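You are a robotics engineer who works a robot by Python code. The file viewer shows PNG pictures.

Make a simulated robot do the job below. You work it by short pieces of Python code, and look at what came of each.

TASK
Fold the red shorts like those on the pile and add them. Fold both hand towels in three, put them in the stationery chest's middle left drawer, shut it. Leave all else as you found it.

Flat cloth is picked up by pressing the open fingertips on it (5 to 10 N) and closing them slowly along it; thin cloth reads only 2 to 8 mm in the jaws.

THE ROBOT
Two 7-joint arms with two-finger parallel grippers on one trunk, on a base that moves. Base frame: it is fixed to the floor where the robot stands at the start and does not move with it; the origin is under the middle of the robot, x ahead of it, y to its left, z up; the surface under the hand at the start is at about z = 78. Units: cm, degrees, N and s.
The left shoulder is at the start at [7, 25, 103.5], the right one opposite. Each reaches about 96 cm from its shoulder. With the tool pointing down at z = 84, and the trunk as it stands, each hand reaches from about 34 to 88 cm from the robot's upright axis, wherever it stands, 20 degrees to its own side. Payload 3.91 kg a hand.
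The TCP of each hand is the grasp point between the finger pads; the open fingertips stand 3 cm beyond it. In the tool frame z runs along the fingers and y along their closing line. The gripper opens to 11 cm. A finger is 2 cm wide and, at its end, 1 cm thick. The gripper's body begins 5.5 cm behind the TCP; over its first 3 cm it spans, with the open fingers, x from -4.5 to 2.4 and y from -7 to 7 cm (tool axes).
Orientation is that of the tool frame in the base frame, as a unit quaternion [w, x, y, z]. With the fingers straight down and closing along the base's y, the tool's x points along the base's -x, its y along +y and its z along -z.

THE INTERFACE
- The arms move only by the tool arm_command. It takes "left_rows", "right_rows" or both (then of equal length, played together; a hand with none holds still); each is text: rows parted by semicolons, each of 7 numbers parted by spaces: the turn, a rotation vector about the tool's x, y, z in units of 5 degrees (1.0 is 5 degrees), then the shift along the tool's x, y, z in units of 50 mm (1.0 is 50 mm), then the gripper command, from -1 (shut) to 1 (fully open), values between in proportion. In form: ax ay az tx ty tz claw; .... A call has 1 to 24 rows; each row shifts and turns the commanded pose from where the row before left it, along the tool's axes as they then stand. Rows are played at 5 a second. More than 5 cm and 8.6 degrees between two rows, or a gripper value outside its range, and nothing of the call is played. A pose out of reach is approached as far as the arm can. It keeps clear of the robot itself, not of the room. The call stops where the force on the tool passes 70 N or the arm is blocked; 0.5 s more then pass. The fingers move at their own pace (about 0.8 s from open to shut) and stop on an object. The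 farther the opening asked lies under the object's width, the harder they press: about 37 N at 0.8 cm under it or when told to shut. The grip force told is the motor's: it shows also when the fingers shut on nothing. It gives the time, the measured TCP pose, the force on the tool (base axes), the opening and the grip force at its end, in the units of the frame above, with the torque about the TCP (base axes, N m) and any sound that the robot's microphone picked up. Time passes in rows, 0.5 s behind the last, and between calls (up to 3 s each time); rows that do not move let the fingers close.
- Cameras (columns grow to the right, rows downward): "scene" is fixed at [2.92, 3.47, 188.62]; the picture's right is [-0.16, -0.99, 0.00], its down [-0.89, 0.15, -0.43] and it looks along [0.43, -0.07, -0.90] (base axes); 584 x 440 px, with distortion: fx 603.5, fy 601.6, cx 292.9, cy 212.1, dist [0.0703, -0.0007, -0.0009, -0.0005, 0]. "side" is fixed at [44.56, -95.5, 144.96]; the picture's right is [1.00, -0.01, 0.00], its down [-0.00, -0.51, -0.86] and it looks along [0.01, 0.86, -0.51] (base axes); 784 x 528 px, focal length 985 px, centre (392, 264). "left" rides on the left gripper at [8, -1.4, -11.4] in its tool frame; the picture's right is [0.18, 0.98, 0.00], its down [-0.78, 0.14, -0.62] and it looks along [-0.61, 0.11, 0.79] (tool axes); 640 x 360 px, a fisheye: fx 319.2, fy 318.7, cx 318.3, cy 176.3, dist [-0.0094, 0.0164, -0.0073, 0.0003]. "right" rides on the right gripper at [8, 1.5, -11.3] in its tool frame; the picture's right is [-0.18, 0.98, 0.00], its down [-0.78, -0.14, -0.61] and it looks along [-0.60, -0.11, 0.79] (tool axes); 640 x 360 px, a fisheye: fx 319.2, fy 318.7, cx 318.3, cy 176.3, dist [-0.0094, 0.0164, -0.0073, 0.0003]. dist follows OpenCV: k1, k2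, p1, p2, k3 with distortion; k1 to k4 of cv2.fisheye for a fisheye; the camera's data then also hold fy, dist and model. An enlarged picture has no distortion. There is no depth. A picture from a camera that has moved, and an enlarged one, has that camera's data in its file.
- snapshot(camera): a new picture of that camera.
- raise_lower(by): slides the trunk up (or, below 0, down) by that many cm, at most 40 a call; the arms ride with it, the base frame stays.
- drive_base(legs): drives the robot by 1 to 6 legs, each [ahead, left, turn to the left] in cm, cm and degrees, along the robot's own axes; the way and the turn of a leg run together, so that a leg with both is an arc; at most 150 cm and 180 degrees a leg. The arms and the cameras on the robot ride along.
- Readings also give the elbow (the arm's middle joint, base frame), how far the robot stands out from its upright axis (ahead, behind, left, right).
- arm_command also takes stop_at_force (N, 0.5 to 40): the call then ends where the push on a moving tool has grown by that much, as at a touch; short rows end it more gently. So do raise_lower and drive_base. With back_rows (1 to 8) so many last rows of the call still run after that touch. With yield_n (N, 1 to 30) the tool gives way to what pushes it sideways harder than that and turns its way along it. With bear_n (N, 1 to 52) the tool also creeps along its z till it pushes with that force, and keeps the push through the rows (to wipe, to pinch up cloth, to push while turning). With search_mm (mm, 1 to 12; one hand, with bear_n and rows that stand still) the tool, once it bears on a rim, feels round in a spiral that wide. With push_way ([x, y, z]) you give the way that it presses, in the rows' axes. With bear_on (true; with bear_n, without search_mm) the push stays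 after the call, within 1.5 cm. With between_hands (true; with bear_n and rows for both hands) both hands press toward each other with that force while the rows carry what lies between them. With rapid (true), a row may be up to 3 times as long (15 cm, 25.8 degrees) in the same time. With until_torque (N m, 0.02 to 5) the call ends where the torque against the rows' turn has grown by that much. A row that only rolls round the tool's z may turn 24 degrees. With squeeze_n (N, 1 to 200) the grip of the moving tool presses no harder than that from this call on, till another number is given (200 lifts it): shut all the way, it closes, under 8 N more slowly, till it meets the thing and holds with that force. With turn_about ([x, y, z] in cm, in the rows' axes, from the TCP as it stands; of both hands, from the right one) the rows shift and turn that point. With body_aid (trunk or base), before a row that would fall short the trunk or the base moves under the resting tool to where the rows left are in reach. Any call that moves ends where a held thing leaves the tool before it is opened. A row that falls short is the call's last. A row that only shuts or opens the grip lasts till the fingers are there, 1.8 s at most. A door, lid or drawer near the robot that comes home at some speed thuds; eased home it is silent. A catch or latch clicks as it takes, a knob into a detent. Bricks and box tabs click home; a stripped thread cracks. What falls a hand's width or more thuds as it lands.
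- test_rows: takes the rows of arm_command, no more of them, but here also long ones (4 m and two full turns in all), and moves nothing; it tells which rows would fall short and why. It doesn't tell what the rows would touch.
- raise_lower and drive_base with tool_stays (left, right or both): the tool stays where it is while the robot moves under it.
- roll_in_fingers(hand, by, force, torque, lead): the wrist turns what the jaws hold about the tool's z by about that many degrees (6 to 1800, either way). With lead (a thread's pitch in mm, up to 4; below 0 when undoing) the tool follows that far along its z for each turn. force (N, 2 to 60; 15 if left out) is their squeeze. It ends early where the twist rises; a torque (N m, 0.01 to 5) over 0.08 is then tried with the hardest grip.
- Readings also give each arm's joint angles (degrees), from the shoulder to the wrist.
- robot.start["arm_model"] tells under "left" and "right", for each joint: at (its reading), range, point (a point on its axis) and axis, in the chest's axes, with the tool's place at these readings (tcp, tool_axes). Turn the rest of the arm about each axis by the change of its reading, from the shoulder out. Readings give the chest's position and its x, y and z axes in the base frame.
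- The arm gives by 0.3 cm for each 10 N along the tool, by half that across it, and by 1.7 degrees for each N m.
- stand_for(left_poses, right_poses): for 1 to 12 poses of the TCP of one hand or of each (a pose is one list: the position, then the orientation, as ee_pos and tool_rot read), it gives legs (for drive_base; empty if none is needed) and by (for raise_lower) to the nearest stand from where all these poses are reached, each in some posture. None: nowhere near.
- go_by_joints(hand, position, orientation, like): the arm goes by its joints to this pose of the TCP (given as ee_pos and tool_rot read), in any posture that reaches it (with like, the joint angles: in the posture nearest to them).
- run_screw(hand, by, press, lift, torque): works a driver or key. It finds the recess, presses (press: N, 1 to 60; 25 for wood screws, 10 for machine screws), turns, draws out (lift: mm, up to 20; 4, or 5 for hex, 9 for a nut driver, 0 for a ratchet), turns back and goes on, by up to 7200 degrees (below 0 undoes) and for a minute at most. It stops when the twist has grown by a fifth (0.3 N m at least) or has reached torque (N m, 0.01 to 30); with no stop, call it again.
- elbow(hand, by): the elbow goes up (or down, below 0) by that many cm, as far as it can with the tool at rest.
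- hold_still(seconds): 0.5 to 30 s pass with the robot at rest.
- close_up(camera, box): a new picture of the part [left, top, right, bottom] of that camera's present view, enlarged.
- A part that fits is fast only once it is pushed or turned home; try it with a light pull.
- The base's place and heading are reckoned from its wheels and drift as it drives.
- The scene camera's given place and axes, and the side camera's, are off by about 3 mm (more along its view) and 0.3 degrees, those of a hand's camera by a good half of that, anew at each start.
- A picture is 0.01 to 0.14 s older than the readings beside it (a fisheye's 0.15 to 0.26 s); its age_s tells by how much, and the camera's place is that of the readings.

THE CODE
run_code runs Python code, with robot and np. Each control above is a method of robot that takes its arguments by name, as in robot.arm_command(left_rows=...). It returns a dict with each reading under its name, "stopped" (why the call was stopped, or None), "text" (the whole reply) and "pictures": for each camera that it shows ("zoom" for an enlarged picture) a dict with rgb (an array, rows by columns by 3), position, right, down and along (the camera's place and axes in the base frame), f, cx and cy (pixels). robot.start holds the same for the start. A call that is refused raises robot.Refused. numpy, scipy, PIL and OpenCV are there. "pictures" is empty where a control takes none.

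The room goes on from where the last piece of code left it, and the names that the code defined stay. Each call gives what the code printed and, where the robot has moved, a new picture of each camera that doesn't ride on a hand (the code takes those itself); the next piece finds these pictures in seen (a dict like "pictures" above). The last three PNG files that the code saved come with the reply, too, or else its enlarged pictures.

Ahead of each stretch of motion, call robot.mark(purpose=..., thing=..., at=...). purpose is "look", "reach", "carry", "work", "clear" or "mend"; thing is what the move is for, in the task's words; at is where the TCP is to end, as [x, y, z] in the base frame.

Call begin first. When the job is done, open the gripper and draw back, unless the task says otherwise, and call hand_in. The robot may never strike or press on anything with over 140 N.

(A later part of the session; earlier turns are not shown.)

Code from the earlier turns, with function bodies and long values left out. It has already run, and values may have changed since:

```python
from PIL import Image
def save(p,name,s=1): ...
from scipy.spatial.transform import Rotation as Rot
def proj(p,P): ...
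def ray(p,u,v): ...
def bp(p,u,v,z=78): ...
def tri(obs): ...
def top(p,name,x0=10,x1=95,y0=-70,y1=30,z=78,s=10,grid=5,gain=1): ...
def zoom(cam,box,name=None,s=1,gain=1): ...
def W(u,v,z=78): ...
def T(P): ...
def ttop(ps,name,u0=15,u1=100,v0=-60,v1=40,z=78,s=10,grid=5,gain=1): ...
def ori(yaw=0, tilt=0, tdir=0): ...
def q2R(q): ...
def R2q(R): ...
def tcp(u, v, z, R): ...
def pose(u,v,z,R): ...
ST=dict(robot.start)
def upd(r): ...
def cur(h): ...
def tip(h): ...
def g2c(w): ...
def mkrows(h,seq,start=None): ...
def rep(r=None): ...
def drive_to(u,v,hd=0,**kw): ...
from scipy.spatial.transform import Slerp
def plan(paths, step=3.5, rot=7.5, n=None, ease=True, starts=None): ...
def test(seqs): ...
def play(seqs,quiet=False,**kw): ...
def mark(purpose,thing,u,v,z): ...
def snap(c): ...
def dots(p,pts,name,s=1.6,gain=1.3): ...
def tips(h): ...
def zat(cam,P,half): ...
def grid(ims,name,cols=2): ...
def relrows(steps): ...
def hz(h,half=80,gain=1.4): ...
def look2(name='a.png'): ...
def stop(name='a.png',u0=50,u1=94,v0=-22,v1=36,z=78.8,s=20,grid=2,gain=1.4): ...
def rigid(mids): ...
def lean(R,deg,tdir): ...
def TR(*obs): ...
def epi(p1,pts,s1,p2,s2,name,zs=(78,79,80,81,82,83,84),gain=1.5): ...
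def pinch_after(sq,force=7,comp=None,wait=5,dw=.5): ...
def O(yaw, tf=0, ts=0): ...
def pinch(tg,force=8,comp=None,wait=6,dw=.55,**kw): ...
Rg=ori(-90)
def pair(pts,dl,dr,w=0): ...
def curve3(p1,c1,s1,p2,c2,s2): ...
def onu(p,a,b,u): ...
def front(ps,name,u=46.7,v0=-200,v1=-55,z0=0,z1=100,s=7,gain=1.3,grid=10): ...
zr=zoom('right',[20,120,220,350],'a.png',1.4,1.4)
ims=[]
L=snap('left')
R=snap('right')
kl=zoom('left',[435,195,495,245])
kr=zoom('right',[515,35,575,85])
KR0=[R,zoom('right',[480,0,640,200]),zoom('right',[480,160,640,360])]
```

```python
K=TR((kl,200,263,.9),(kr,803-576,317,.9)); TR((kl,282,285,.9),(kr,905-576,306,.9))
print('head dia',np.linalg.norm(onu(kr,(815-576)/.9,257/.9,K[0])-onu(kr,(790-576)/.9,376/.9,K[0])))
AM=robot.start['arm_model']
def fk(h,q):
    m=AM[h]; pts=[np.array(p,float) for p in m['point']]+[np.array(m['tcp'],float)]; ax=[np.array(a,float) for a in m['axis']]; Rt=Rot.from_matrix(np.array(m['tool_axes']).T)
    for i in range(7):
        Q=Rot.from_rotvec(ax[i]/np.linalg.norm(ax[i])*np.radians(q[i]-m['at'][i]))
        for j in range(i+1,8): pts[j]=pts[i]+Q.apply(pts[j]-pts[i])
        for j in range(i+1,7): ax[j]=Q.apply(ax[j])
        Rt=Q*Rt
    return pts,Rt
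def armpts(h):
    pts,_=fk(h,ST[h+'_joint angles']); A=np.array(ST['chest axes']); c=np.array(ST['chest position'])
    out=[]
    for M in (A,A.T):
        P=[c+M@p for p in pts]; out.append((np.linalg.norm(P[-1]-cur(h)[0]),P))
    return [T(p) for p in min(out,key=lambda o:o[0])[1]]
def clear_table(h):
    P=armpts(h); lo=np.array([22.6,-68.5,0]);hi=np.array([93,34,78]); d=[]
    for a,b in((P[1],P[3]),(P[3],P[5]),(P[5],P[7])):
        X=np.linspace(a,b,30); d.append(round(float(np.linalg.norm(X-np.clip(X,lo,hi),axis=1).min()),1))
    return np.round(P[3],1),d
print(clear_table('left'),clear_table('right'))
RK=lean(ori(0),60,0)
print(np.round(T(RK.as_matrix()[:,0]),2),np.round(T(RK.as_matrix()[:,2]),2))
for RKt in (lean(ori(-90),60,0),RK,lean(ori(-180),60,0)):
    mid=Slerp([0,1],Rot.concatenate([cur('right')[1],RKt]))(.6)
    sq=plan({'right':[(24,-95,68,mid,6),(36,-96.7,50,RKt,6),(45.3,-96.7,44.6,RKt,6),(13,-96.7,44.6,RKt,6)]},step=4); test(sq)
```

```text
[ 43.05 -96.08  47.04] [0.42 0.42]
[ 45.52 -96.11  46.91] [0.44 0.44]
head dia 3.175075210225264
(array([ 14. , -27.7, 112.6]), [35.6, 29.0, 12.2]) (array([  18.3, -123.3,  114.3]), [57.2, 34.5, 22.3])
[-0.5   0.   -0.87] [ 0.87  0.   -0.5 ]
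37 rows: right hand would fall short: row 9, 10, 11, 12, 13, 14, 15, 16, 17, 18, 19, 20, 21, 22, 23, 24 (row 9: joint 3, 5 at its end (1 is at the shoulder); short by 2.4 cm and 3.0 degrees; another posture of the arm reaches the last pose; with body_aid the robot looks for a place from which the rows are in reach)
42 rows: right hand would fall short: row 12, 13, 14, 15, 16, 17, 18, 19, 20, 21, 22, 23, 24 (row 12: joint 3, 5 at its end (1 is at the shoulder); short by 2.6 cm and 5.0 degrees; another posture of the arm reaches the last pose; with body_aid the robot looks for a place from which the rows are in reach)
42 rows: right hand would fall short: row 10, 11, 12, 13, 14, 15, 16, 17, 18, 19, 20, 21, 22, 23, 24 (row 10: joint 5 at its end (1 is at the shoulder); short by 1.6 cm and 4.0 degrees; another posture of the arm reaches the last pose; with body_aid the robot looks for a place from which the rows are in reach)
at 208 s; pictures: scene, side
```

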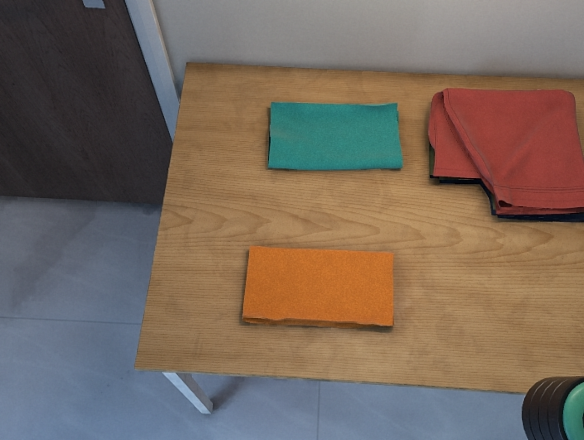

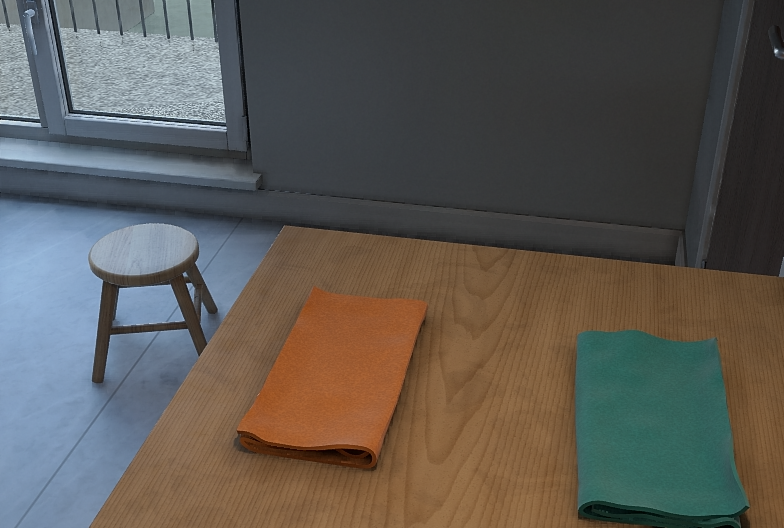

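```python
for tilt in (30,38,45):
  for side in (0,15):
    RKt=lean(lean(ori(0),tilt,0),side,90) if side==0 else Rot.from_euler('z',side,degrees=True)*lean(ori(0),tilt,0)
    zt=T(RKt.as_matrix()[:,2]); tp=K+zt*1.0
    mid=Slerp([0,1],Rot.concatenate([cur('right')[1],RKt]))(.7)
    sq=plan({'right':[(26,-96,68,mid,6),(*(tp-8*zt),RKt,6),(*tp,RKt,6),(tp[0]-33,tp[1],tp[2],RKt,6)]},step=4); print(tilt,side); test(sq)
```

```text
30 0
38 rows: right hand would fall short: row 22, 23, 24 (row 22: joint 3, 5 at its end (1 is at the shoulder); short by 3.2 cm and 1.0 degrees; another posture of the arm reaches the last pose; with body_aid the robot looks for a place from which the rows are in reach)
30 15
40 rows: right hand would fall short: row 22, 23, 24 (row 22: joint 5 at its end (1 is at the shoulder); short by 7.9 cm and 0.0 degrees; another posture of the arm reaches the last pose; with body_aid the robot looks for a place from which the rows are in reach)
38 0
40 rows: right hand would fall short: row 20, 21, 22, 23, 24 (row 20: joint 3, 5 at its end (1 is at the shoulder); short by 2.4 cm and 1.0 degrees; another posture of the arm reaches the last pose; with body_aid the robot looks for a place from which the rows are in reach)
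38 15
42 rows: right hand would fall short: row 19, 20, 21, 22, 23, 24 (row 19: joint 5 at its end (1 is at the shoulder); short by 1.1 cm and 0.0 degrees; another posture of the arm reaches the last pose; with body_aid the robot looks for a place from which the rows are in reach)
45 0
41 rows: right hand would fall short: row 14, 15, 16, 17, 18, 19, 20, 21, 22, 23, 24 (row 14: joint 3, 5 at its end (1 is at the shoulder); short by 3.6 cm and 6.0 degrees; another posture of the arm reaches the last pose; with body_aid the robot looks for a place from which the rows are in reach)
45 15
43 rows: right hand would fall short: row 13, 14, 15, 16, 17, 18, 19, 20, 21, 22, 23, 24 (row 13: joint 5 at its end (1 is at the shoulder); short by 2.3 cm and 4.0 degrees; another posture of the arm reaches the last pose; with body_aid the robot looks for a place from which the rows are in reach)
at 208 s; pictures: scene, side
```

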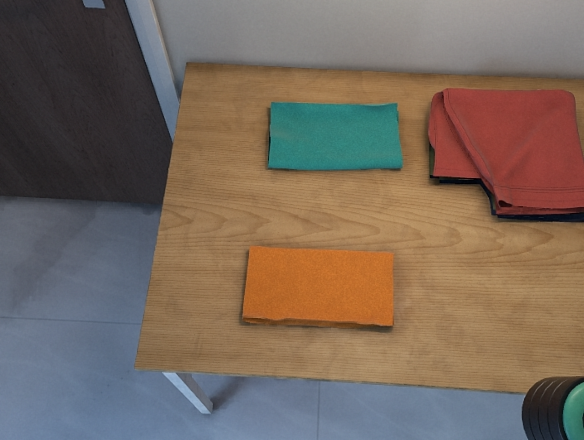

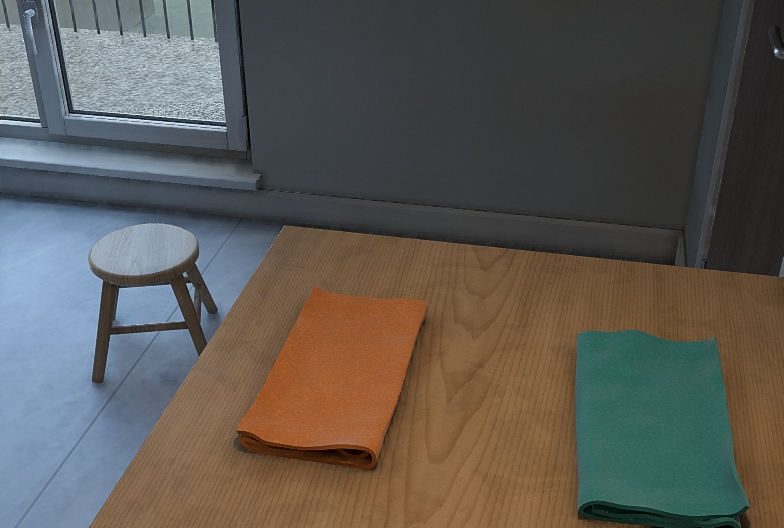

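```python
for dz in (12,20,28):
  for tilt in (35,45):
    RKt=lean(ori(0),tilt,0)
    zt=T(RKt.as_matrix()[:,2]); tp=K+zt*1.0+[0,0,dz]
    sq=plan({'right':[(*(tp-10*zt),RKt,6),(*tp,RKt,6),(tp[0]-34,tp[1],tp[2],RKt,6)]},step=4); print(dz,tilt); test(sq)
```

```text
12 35
38 rows: right hand would fall short: row 22, 23, 24 (row 22: joint 3, 5 at its end (1 is at the shoulder); short by 1.1 cm and 1.0 degrees; another posture of the arm reaches the last pose; with body_aid the robot looks for a place from which the rows are in reach)
12 45
41 rows: right hand would fall short: row 20, 21, 22, 23, 24 (row 20: joint 3, 5 at its end (1 is at the shoulder); short by 4.4 cm and 1.0 degrees; another posture of the arm reaches the last pose; with body_aid the robot looks for a place from which the rows are in reach)
20 35
38 rows: right hand would fall short: row 24 (row 24: joint 4, 5 at its end (1 is at the shoulder); short by 6.6 cm and 0.0 degrees; the last pose is in reach with the trunk moved by 5.0 cm; with body_aid the robot looks for a place from which the rows are in reach)
20 45
41 rows: right hand would fall short: row 22, 23, 24 (row 22: joint 3, 5 at its end (1 is at the shoulder); short by 6.1 cm and 1.0 degrees; the last pose is in reach with the trunk moved by 5.0 cm; with body_aid the robot looks for a place from which the rows are in reach)
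28 35
38 rows: right hand would fall short: row 22, 23, 24 (row 22: joint 4 at its end (1 is at the shoulder); short by 0.8 cm and 0.0 degrees; the last pose is in reach with the trunk moved by 15.0 cm; with body_aid the robot looks for a place from which the rows are in reach)
28 45
41 rows: right hand would fall short: row 22, 23, 24 (row 22: joint 4 at its end (1 is at the shoulder); short by 2.5 cm and 0.0 degrees; the last pose is in reach with the trunk moved by 15.0 cm; with body_aid the robot looks for a place from which the rows are in reach)
at 208 s; pictures: scene, side
```

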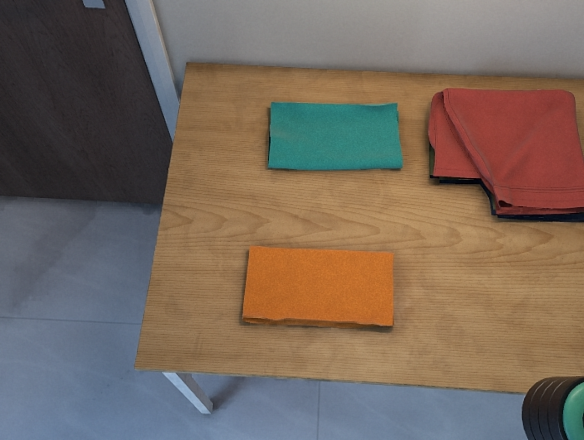

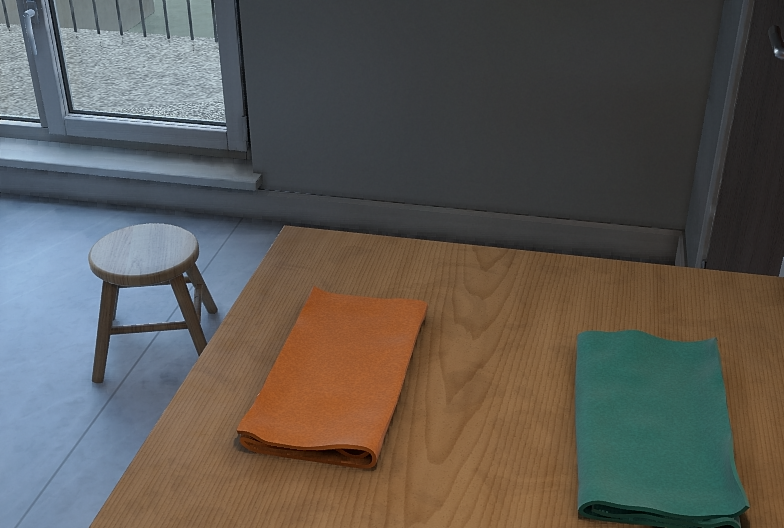

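```python
for du in (11,14):
  for tilt in (30,35):
    RKt=lean(ori(0),tilt,0)
    zt=T(RKt.as_matrix()[:,2]); tp=K+zt*1.0+[du,0,0]
    mid=Slerp([0,1],Rot.concatenate([cur('right')[1],RKt]))(.7)
    sq=plan({'right':[(26+du*.6,-95,70,mid,6),(*(tp-8*zt-[3,0,0]),RKt,6),(*tp,RKt,6),(tp[0]-34,tp[1],tp[2],RKt,6)]},step=4); print(du,tilt); test(sq)
```

```text
11 30
42 rows: right hand would fall short: row 24 (row 24: joint 3, 5 at its end (1 is at the shoulder); short by 5.6 cm and 1.0 degrees; another posture of the arm reaches the last pose; with body_aid the robot looks for a place from which the rows are in reach)
11 35
43 rows: right hand would fall short: row 23, 24 (row 23: joint 3, 5 at its end (1 is at the shoulder); short by 6.9 cm and 1.0 degrees; another posture of the arm reaches the last pose; with body_aid the robot looks for a place from which the rows are in reach)
14 30
42 rows: right hand would fall short: row 24 (row 24: joint 3, 5 at its end (1 is at the shoulder); short by 2.3 cm and 1.0 degrees; another posture of the arm reaches the last pose; with body_aid the robot looks for a place from which the rows are in reach)
14 35
43 rows: right hand would fall short: row 23, 24 (row 23: joint 3, 5 at its end (1 is at the shoulder); short by 3.5 cm and 1.0 degrees; another posture of the arm reaches the last pose; with body_aid the robot looks for a place from which the rows are in reach)
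at 208 s; pictures: scene, side
```

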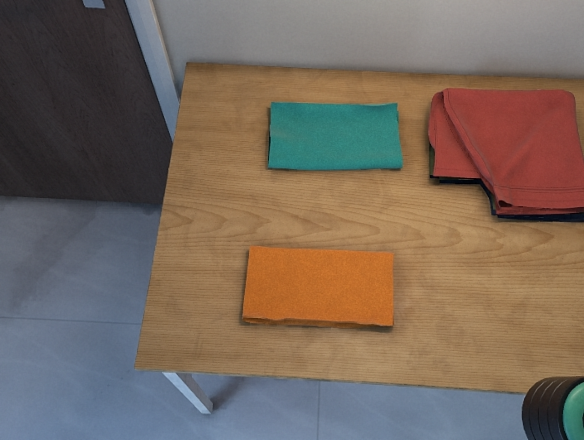

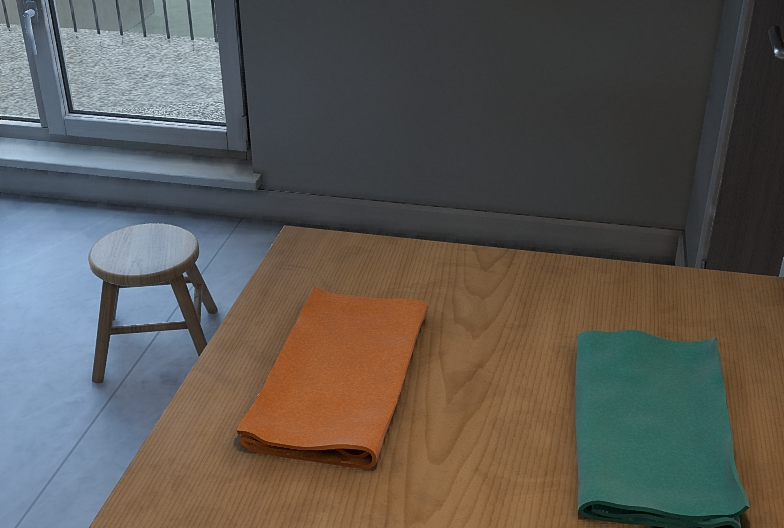

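```python
r=drive_to(-36,-79.3,-0.13)
RK=lean(ori(0),31,0); zt=T(RK.as_matrix()[:,2]); tp=K+zt*1.0
mid=Slerp([0,1],Rot.concatenate([cur('right')[1],RK]))(.65)
sq=plan({'right':[(20,-94,70,mid,6),(*(tp-6*zt-[3.5,0,0]),RK,6)]},step=3.6)
t=test(sq)
if 'every row' in t['text']:
    r=play(sq)
    R=snap('right');kr2=zat('right',W(*K),60); L=snap('left')
    grid([dots(R,[W(*K)],None),dots(L,[W(*K)],None)],'b.png',1); dots(kr2,[W(*K)],'a.png',1.2)
```

```text
left tip [  2.06 -63.71  85.51] z [-0.26  0.   -0.97] x [ 0.01  1.   -0.  ] w 4.97 gf 0.1 F [-0.3, -0.3, -0.1] j [109, 44, -105, 128, 115, -83, -11]
right tip [  1.99 -87.34  85.5 ] z [-0.25 -0.   -0.97] x [ 0.  1. -0.] w 5.05 gf 0.1 F [-0.1, -0.1, -0.2] j [109, 32, -104, 124, -64, 79, -4]
base uv [-35.75 -79.02] hd -0.13 chest z 103.34 t 209.8
17 rows: every row is in reach
left tip [  2.01 -63.72  85.53] z [-0.26  0.   -0.97] x [ 0.01  1.   -0.  ] w 4.97 gf 0.0 F [0.1, -0.4, -0.2] j [109, 44, -105, 128, 115, -83, -11]
right tip [ 36.95 -96.09  51.35] z [ 0.52 -0.   -0.86] x [-0.86 -0.   -0.52] w 5.95 gf 0.0 F [0.3, 0.1, 0.3] j [79, 22, -126, 74, -134, 38, -92]
base uv [-35.75 -79.02] hd -0.13 chest z 103.29 t 213.7
at 214 s; pictures: scene, side, b.png, a.png
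```

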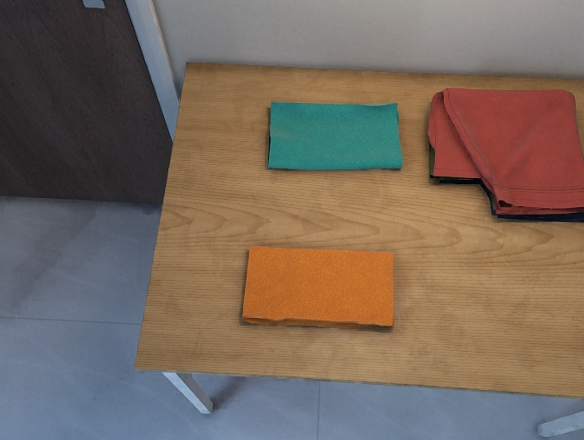

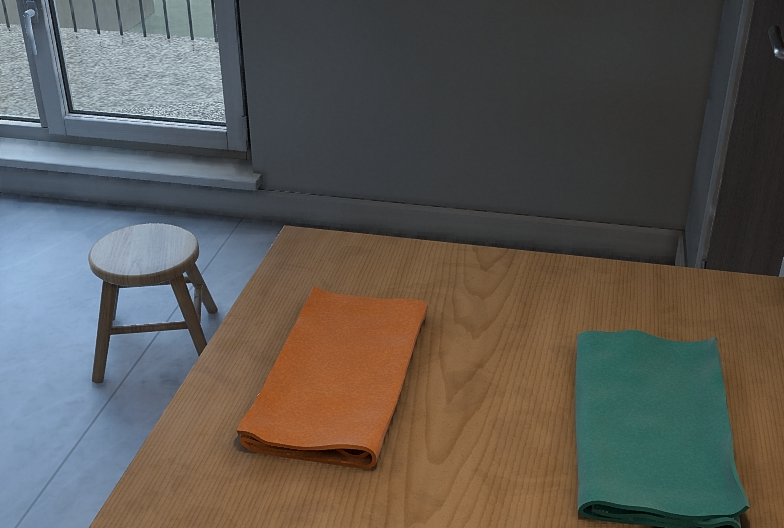

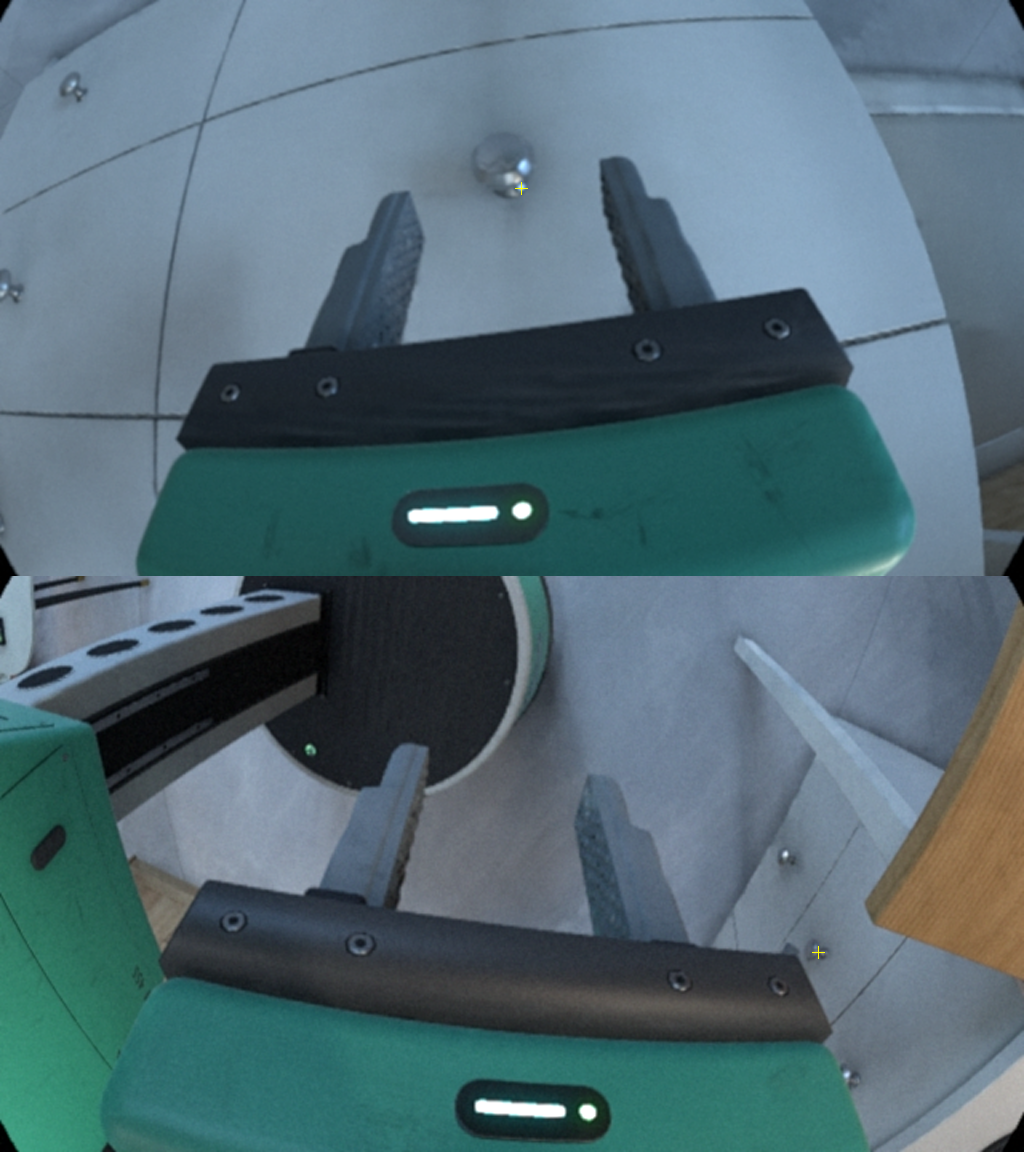

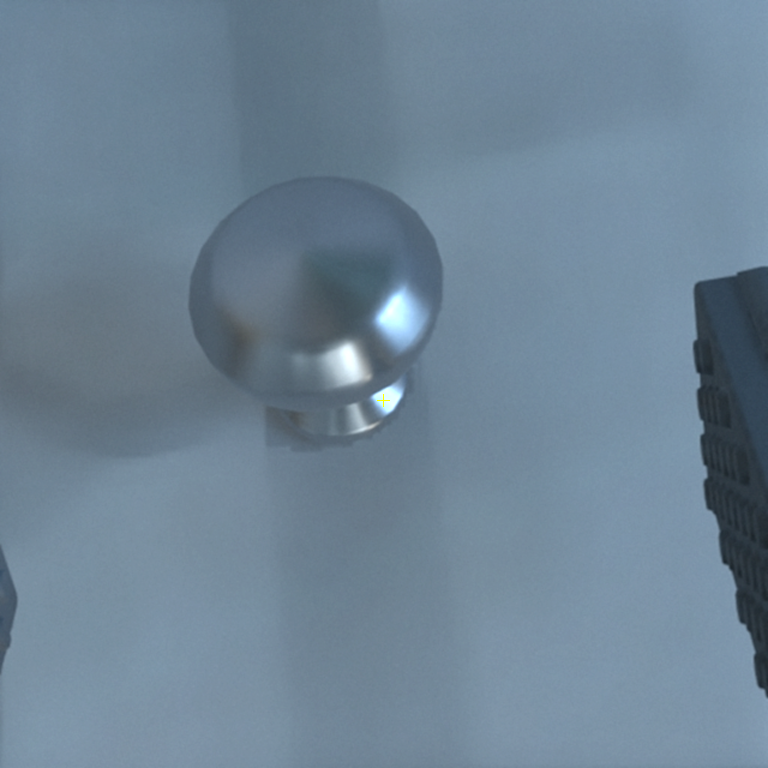

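```python
K1=TR((kr2,316,293,1.2),(kr,803-576,317,.9))
kl2=zat('left',W(*K),30); dots(kl2,[W(*K1)],'a.png',1.2)
K2=TR((kr2,316,293,1.2),(kr,803-576,317,.9),(kl,200,263,.9))
for u in(43,43.5,44): print(u,np.round(onu(kr2,316/1.2,293/1.2,u),2),'dia',np.linalg.norm(onu(kr2,190/1.2,300/1.2,u)-onu(kr2,443/1.2,285/1.2,u)).round(2))
for u in(45.5,46,46.5,47): print(u,[np.round(onu(R,a/1.6,b/1.6,u),1).tolist() for a,b in[(203,122),(157,416),(812,18),(947,321)]])
```

```text
[ 44.7  -96.97  44.25] [0.05 0.05]
[ 43.7  -96.9   45.28] [0.31 0.59 0.51]
43 [ 43.   -96.75  45.41] dia 3.18
43.5 [ 43.5  -96.8   45.06] dia 3.26
44 [ 44.   -96.86  44.71] dia 3.34
45.5 [[45.5, -119.7, 34.1], [45.5, -119.5, 56.1], [45.5, -74.3, 34.2], [45.5, -74.3, 56.3]]
46 [[46.0, -120.3, 33.5], [46.0, -120.1, 56.0], [46.0, -73.8, 33.7], [46.0, -73.8, 56.3]]
46.5 [[46.5, -120.8, 33.0], [46.5, -120.6, 56.0], [46.5, -73.4, 33.1], [46.5, -73.4, 56.2]]
47 [[47.0, -121.4, 32.4], [47.0, -121.2, 55.9], [47.0, -73.0, 32.5], [47.0, -72.9, 56.1]]
at 214 s; pictures: a.png
```

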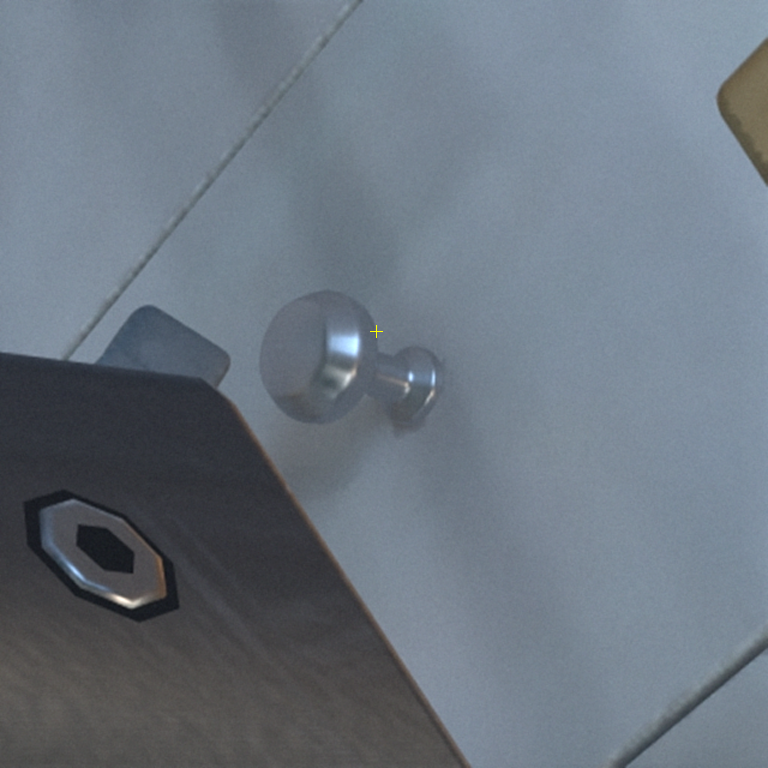

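```python
print([(proj(kl2,P)*1.2).round() for P in tips('right')])
TR((kr2,316,293,1.2),(kl2,318,357,1.2))
```

```text
[array([122., 530.]), array([266., 365.]), array([ 40., 474.]), array([176., 309.])]
[ 42.64 -96.82  45.88] [0.21 0.21]
at 214 s; pictures: none, as the robot has not moved
```

```python
K=np.array([43.4,-96.8,45.2]); tp=K+1.3*zt
sq=plan({'right':[(tp[0]-3.2,tp[1],tp[2]+1.8,RK,5.6),(*tp,RK,5.2)]},step=1.8)
sq['right']+=[(sq['right'][-1][0],RK,0)]
r=play(sq,squeeze_n=200)
print(r['text'][:0]); zoom('right',[240,40,400,180],'a.png',1,1.3)
if 2.5<ST['right_gripper_width']<3.8:
    mark('work',"stationery chest's middle left drawer",tp[0]-30,tp[1],tp[2])
    t0=tip('right'); d=np.r_[.4,.8,1.3,[1.8]*10,1.2,.6]; p,Q=cur('right')
    sq={'right':[(p+W(-s,0,0),Q,0) for s in np.cumsum(d)]}
    r=play(sq,yield_n=8); print(r['text'])
    L=snap('left');R=snap('right');grid([dots(R,[],None),dots(L,[],None)],'b.png',1)
```

```text
left tip [  2.06 -63.73  85.52] z [-0.26  0.   -0.97] x [ 0.01  1.   -0.  ] w 4.97 gf 0.0 F [0.0, -0.2, -0.2] j [109, 44, -105, 128, 115, -83, -11]
right tip [ 44.19 -96.92  44.05] z [ 0.51  0.   -0.86] x [-0.86  0.   -0.51] w 3.41 gf 37.1 F [1.0, -3.1, -0.2] j [67, 10, -123, 39, -110, 26, -121]
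base uv [-35.75 -79.03] hd -0.23 chest z 103.4 t 216.1

left tip [  2.03 -63.73  85.52] z [-0.26  0.   -0.97] x [ 0.01  1.   -0.  ] w 4.97 gf 0.1 F [-0.3, -0.2, -0.1] j [109, 44, -105, 128, 114, -83, -11]
right tip [ 22.35 -96.89  44.22] z [ 0.53 -0.   -0.85] x [-0.85  0.   -0.53] w 3.41 gf 37.3 F [10.9, -3.2, 2.3] j [66, 30, -122, 91, -162, 50, -74]
base uv [-35.75 -79.02] hd -0.13 chest z 103.42 t 219.5
time_s: 219.5
left_ee_pos: [-11.13, -62.82, 88.42]
left_tool_rot: [-0.103, 0.776, 0.616, -0.082]
left_ft_force: [-0.3, -0.2, -0.1]
left_torque: [0.04, -0.03, -0.02]
left_gripper_width: 4.97
left_gripper_force: 0.1
left_joint angles: [108.8, 44.0, -104.9, 127.8, 114.5, -83.2, -11.1]
left_elbow: [-6.09, -27.29, 112.71]
right_ee_pos: [-0.83, -99.07, 46.76]
right_tool_rot: [0.276, 0.107, 0.955, -0.032]
right_ft_force: [10.9, -3.2, 2.3]
right_torque: [-0.04, -0.37, 0.02]
right_gripper_width: 3.41
right_gripper_force: 37.3
right_joint angles: [65.8, 30.4, -122.1, 90.9, -161.7, 50.3, -73.8]
right_elbow: [-24.19, -120.81, 88.01]
right joints allow a turn about the tool's z of: [270.0, -120.0]
trunk travel left (down, up): [-46.9, 47.1]
robot x, y, heading: [-52.09, -69.35, -12.7]
stands out: [60.0, 29.0, 59.0, 52.0]
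chest position: [-51.9, -69.52, 103.42]
chest axes: [[0.975, -0.2222, -0.0041], [0.2222, 0.975, -0.0002], [0.004, -0.0007, 1.0]]
at 220 s; pictures: scene, side, a.png, b.png
```

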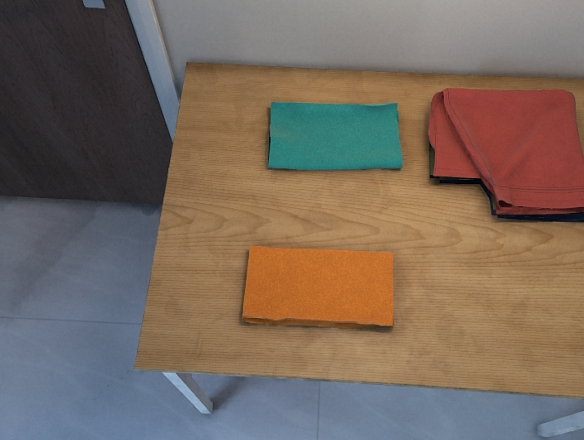

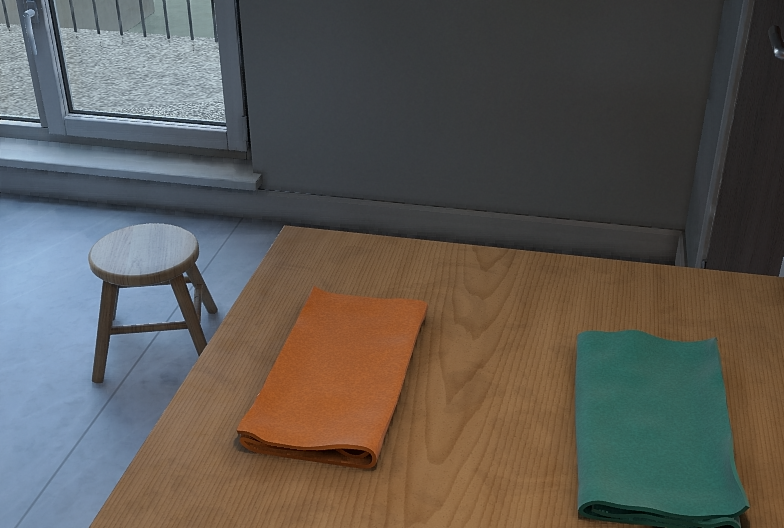

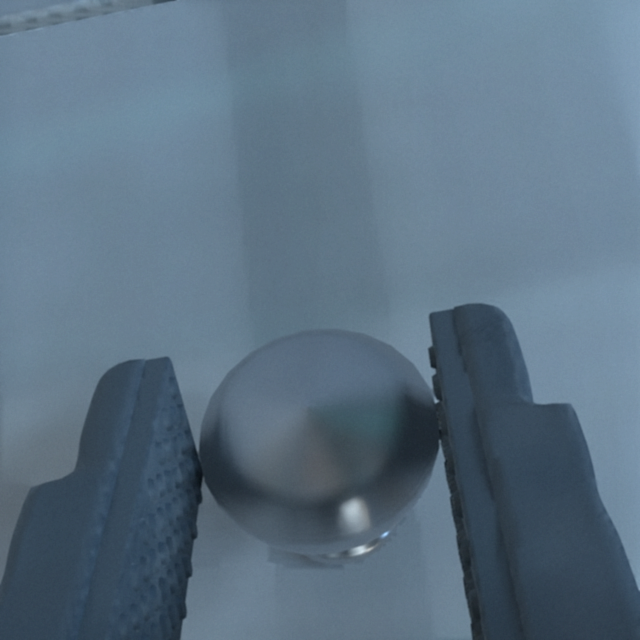

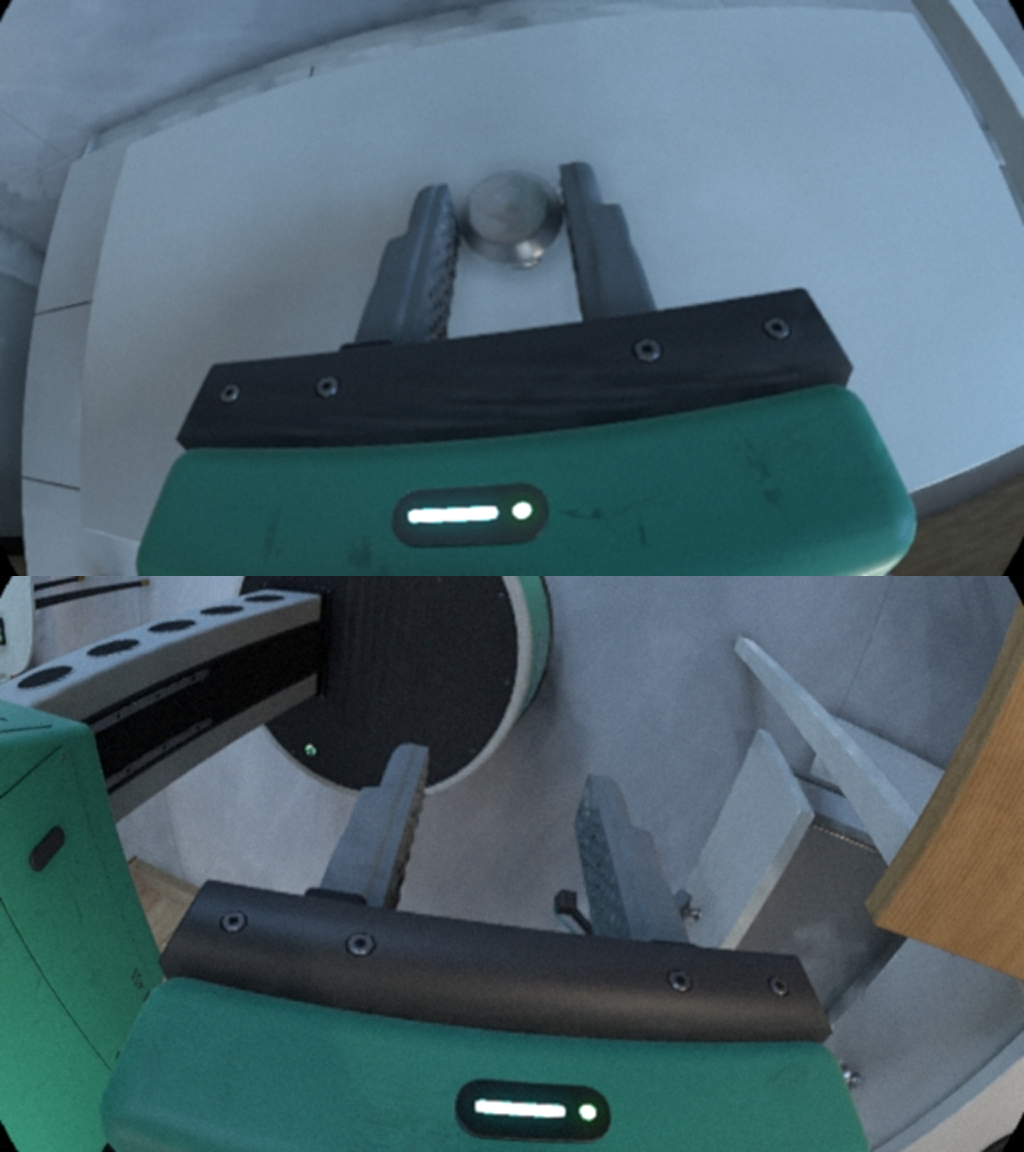

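```python
p,Q=cur('right'); sq={'right':[(p+W(-s,0,0),Q,0) for s in np.cumsum([1.5]*6)]}
t=test(sq)
if 'every row' in t['text']:
    r=play(sq,yield_n=8,stop_at_force=20)
    L=snap('left'); zl=zoom('left',[400,60,640,330],'a.png',1.5,1.5)
```

```text
6 rows: right hand would fall short: row 5, 6 (row 5: joint 3, 5 at its end (1 is at the shoulder); short by 1.6 cm and 1.0 degrees; another posture of the arm reaches the last pose; with body_aid the robot looks for a place from which the rows are in reach)
at 220 s; pictures: scene, side
```

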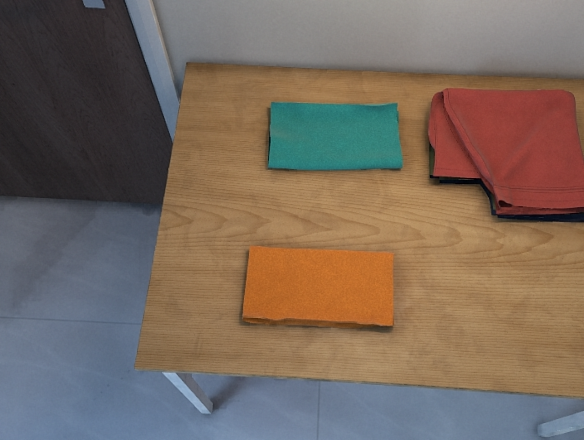

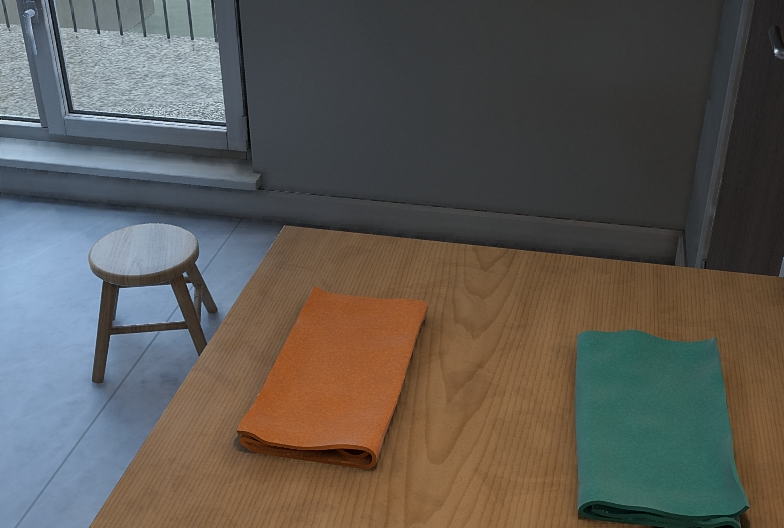

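```python
p,Q=cur('right'); kp=p+1.7*Q.as_matrix()[:,2]; seq=[]
for i,s in enumerate(np.cumsum([1.5]*6)):
    Qi=lean(Q,-5.5*(i+1)/6,0); seq.append((kp+W(-s,0,0)-1.7*Qi.as_matrix()[:,2],Qi,0))
sq={'right':seq}; t=test(sq)
if 'every row' in t['text']:
    r=play(sq,yield_n=8,stop_at_force=20)
    L=snap('left'); zl=zoom('left',[400,60,640,330],'a.png',1.5,1.5)
```

```text
6 rows: every row is in reach
left tip [  2.03 -63.74  85.53] z [-0.26  0.   -0.97] x [ 0.01  1.   -0.  ] w 4.97 gf 0.1 F [-0.3, -0.3, -0.3] j [109, 44, -105, 128, 114, -83, -11]
right tip [ 13.22 -96.86  44.3 ] z [ 0.46 -0.   -0.89] x [-0.89  0.   -0.46] w 3.41 gf 36.7 F [9.8, -3.0, 3.2] j [64, 34, -123, 103, -163, 57, -72]
base uv [-35.75 -79.02] hd -0.13 chest z 103.41 t 223.4
at 223 s; pictures: scene, side, a.png
```

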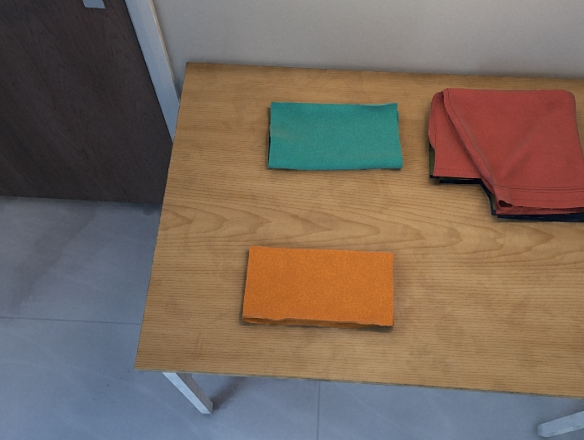

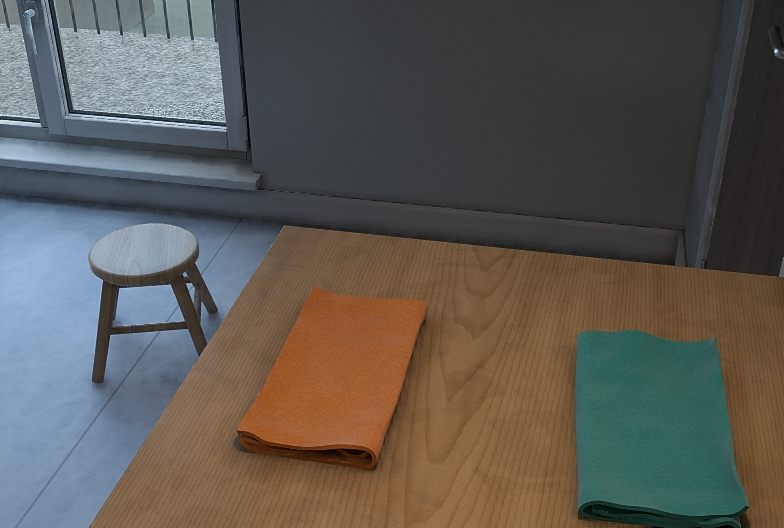

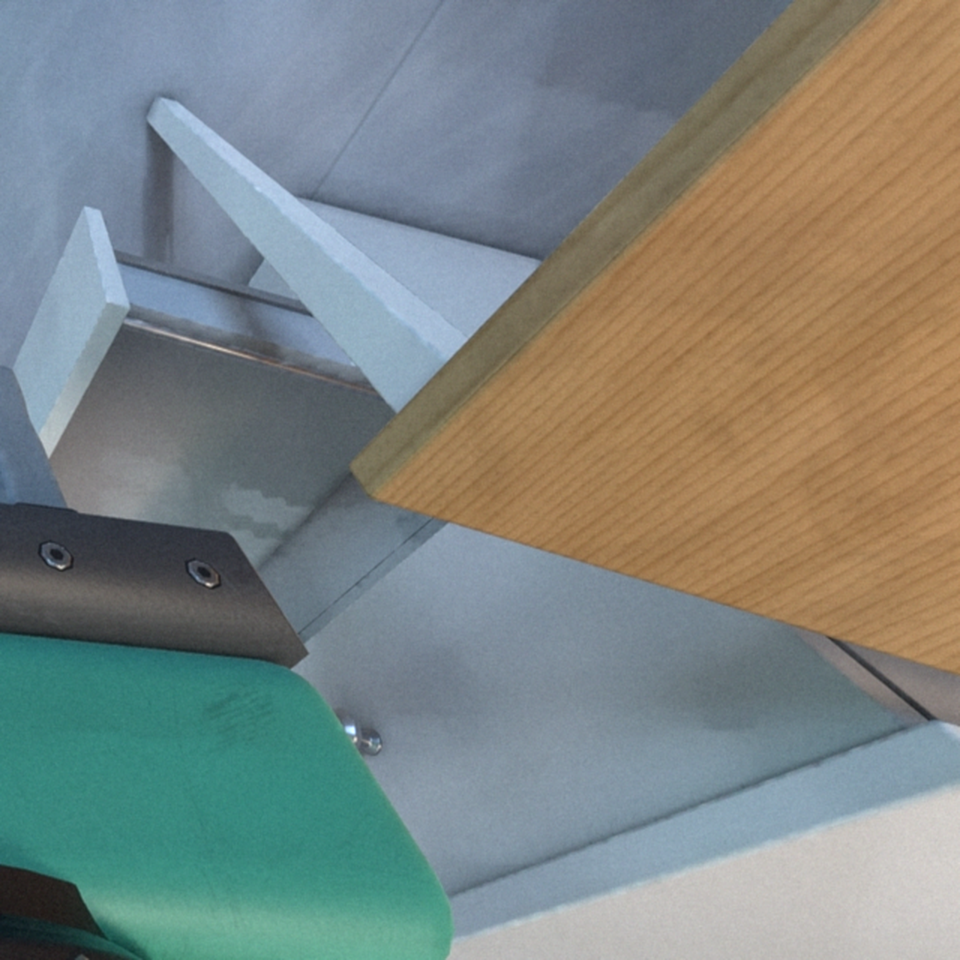

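```python
mark('clear',"stationery chest's middle left drawer",11.3,-89.5,88)
Q=cur('right')[1]; t0=tip('right')
sqa=plan({'left':[(3,-64,85.8,O(-90,-13),5.5),(6,-65.5,86.8,O(-90,-8),7),(11.3,-68.5,88,Rg,9)],'right':[(t0[0]-2.2,t0[1],t0[2]+5,Q,6.5),(10.5,-94,68,O(-35,14),8),(11.3,-89.5,88,Rg,9)]},step=3.4)
p,_=cur('right'); pl,Ql=cur('left')
sqa['right']=[(p,Q,6)]+[(a,b,max(c,6)) for a,b,c in sqa['right']]; sqa['left']=[(pl,Ql,5)]+sqa['left']
t=test(sqa)
if 'every row' in t['text']:
    r=play(sqa)
    R=snap('right');zr=zoom('right',[340,0,640,260],'a.png',1.5,1.4);L=snap('left');zl=zoom('left',[340,60,640,300],'b.png',1.5,1.4)
    DR0=[R,zr];DL0=[L,zl]
```

```text
17 rows: every row is in reach
left tip [ 11.29 -68.55  88.  ] z [ 0.  0. -1.] x [0. 1. 0.] w 8.97 gf 0.0 F [0.1, -0.1, -0.2] j [112, 35, -103, 119, 105, -82, -10]
right tip [ 11.69 -89.62  87.91] z [-0.02  0.   -1.  ] x [0. 1. 0.] w 8.92 gf 0.0 F [0.0, 0.2, -0.1] j [96, 35, -86, 117, -81, 95, -8]
base uv [-35.75 -79.02] hd -0.13 chest z 103.2 t 228.4
at 228 s; pictures: scene, side, a.png, b.png
```

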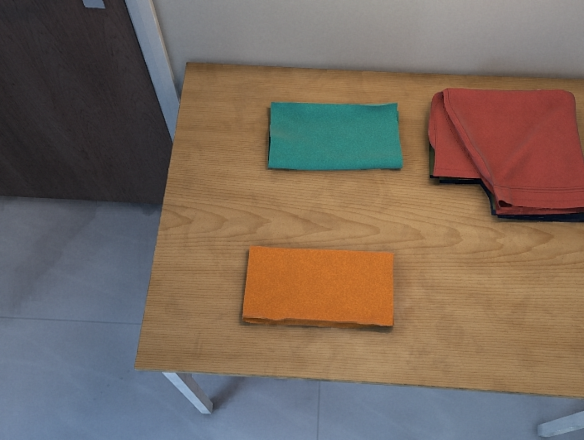

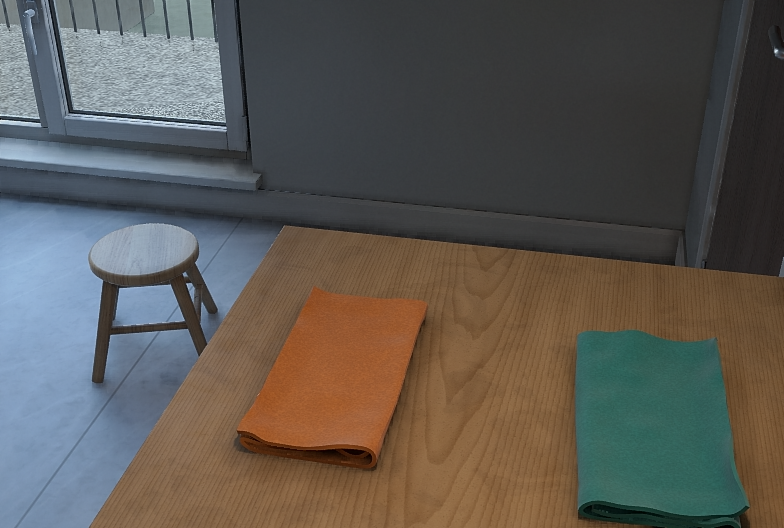

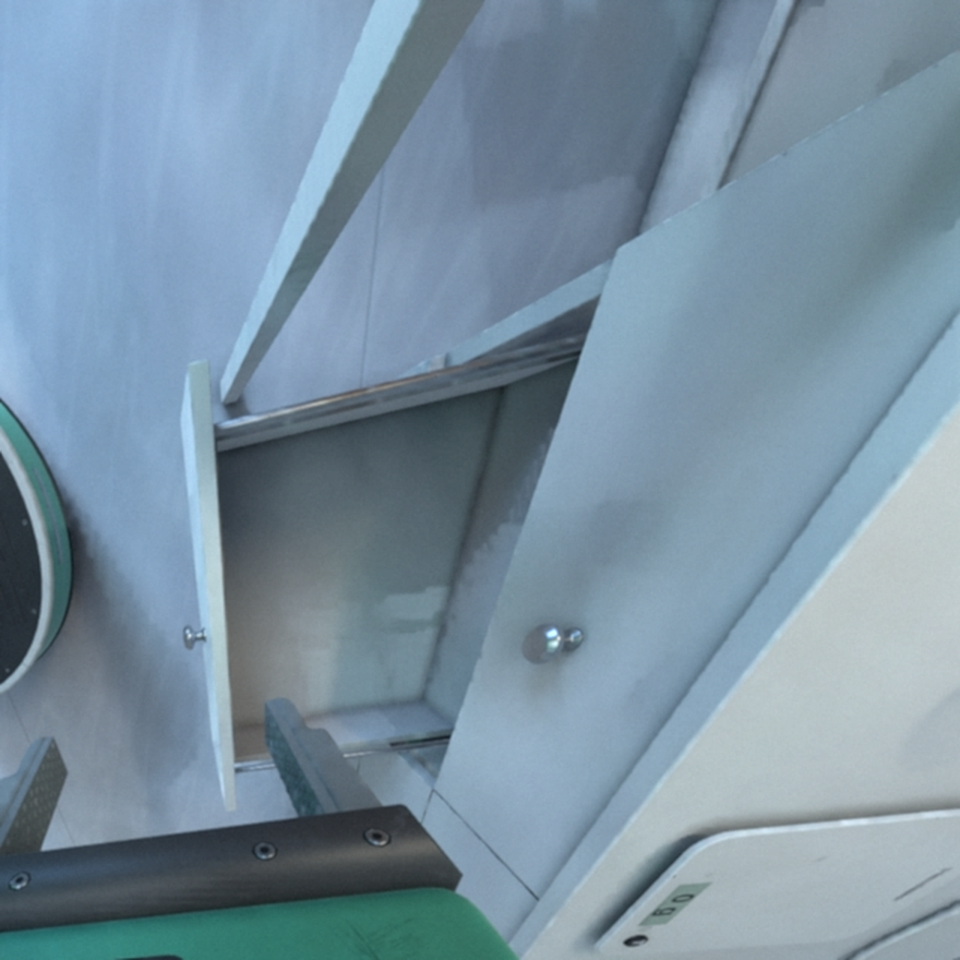

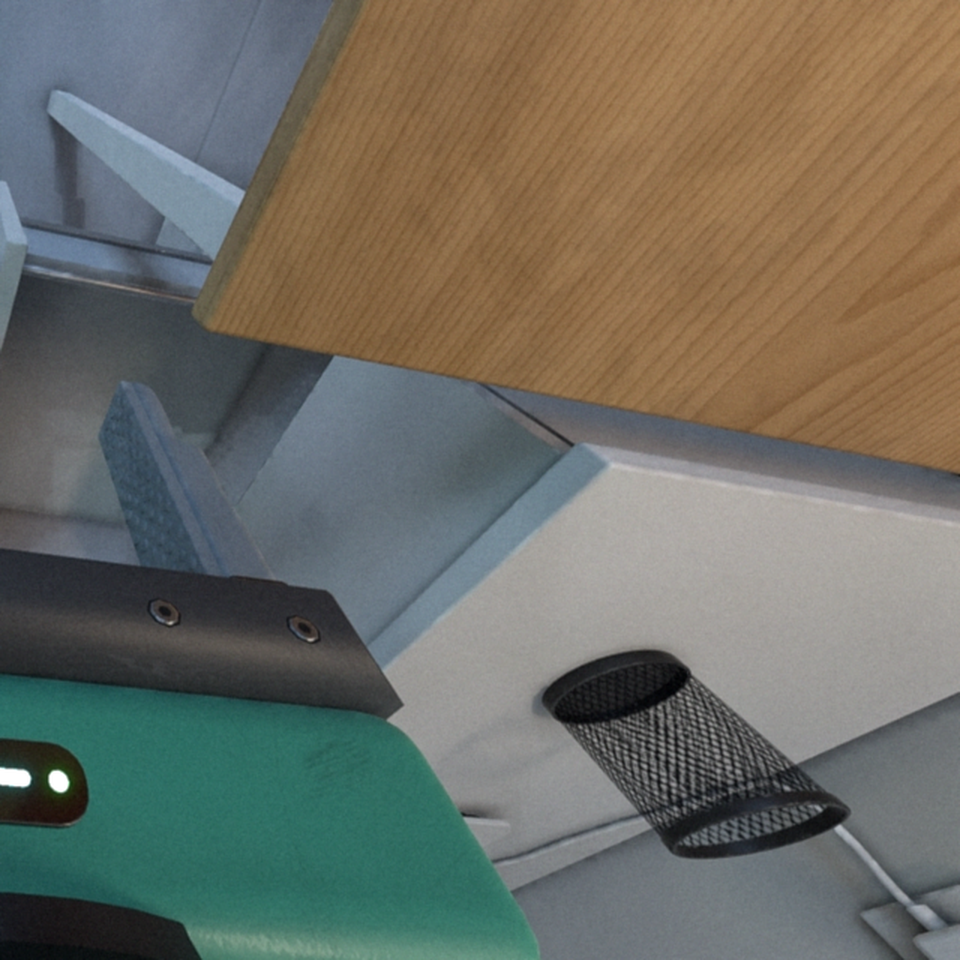

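```python
print([ (p['rgb'].shape) for p in DR0],[ (p['rgb'].shape) for p in DL0])
dots(DR0[0],[],'a.png',1.8,1.1); dots(DL0[0],[],'b.png',1.8,1.1)
```

```text
[(360, 640, 3), (640, 640, 3)] [(360, 640, 3), (640, 640, 3)]
at 228 s; pictures: a.png, b.png
```

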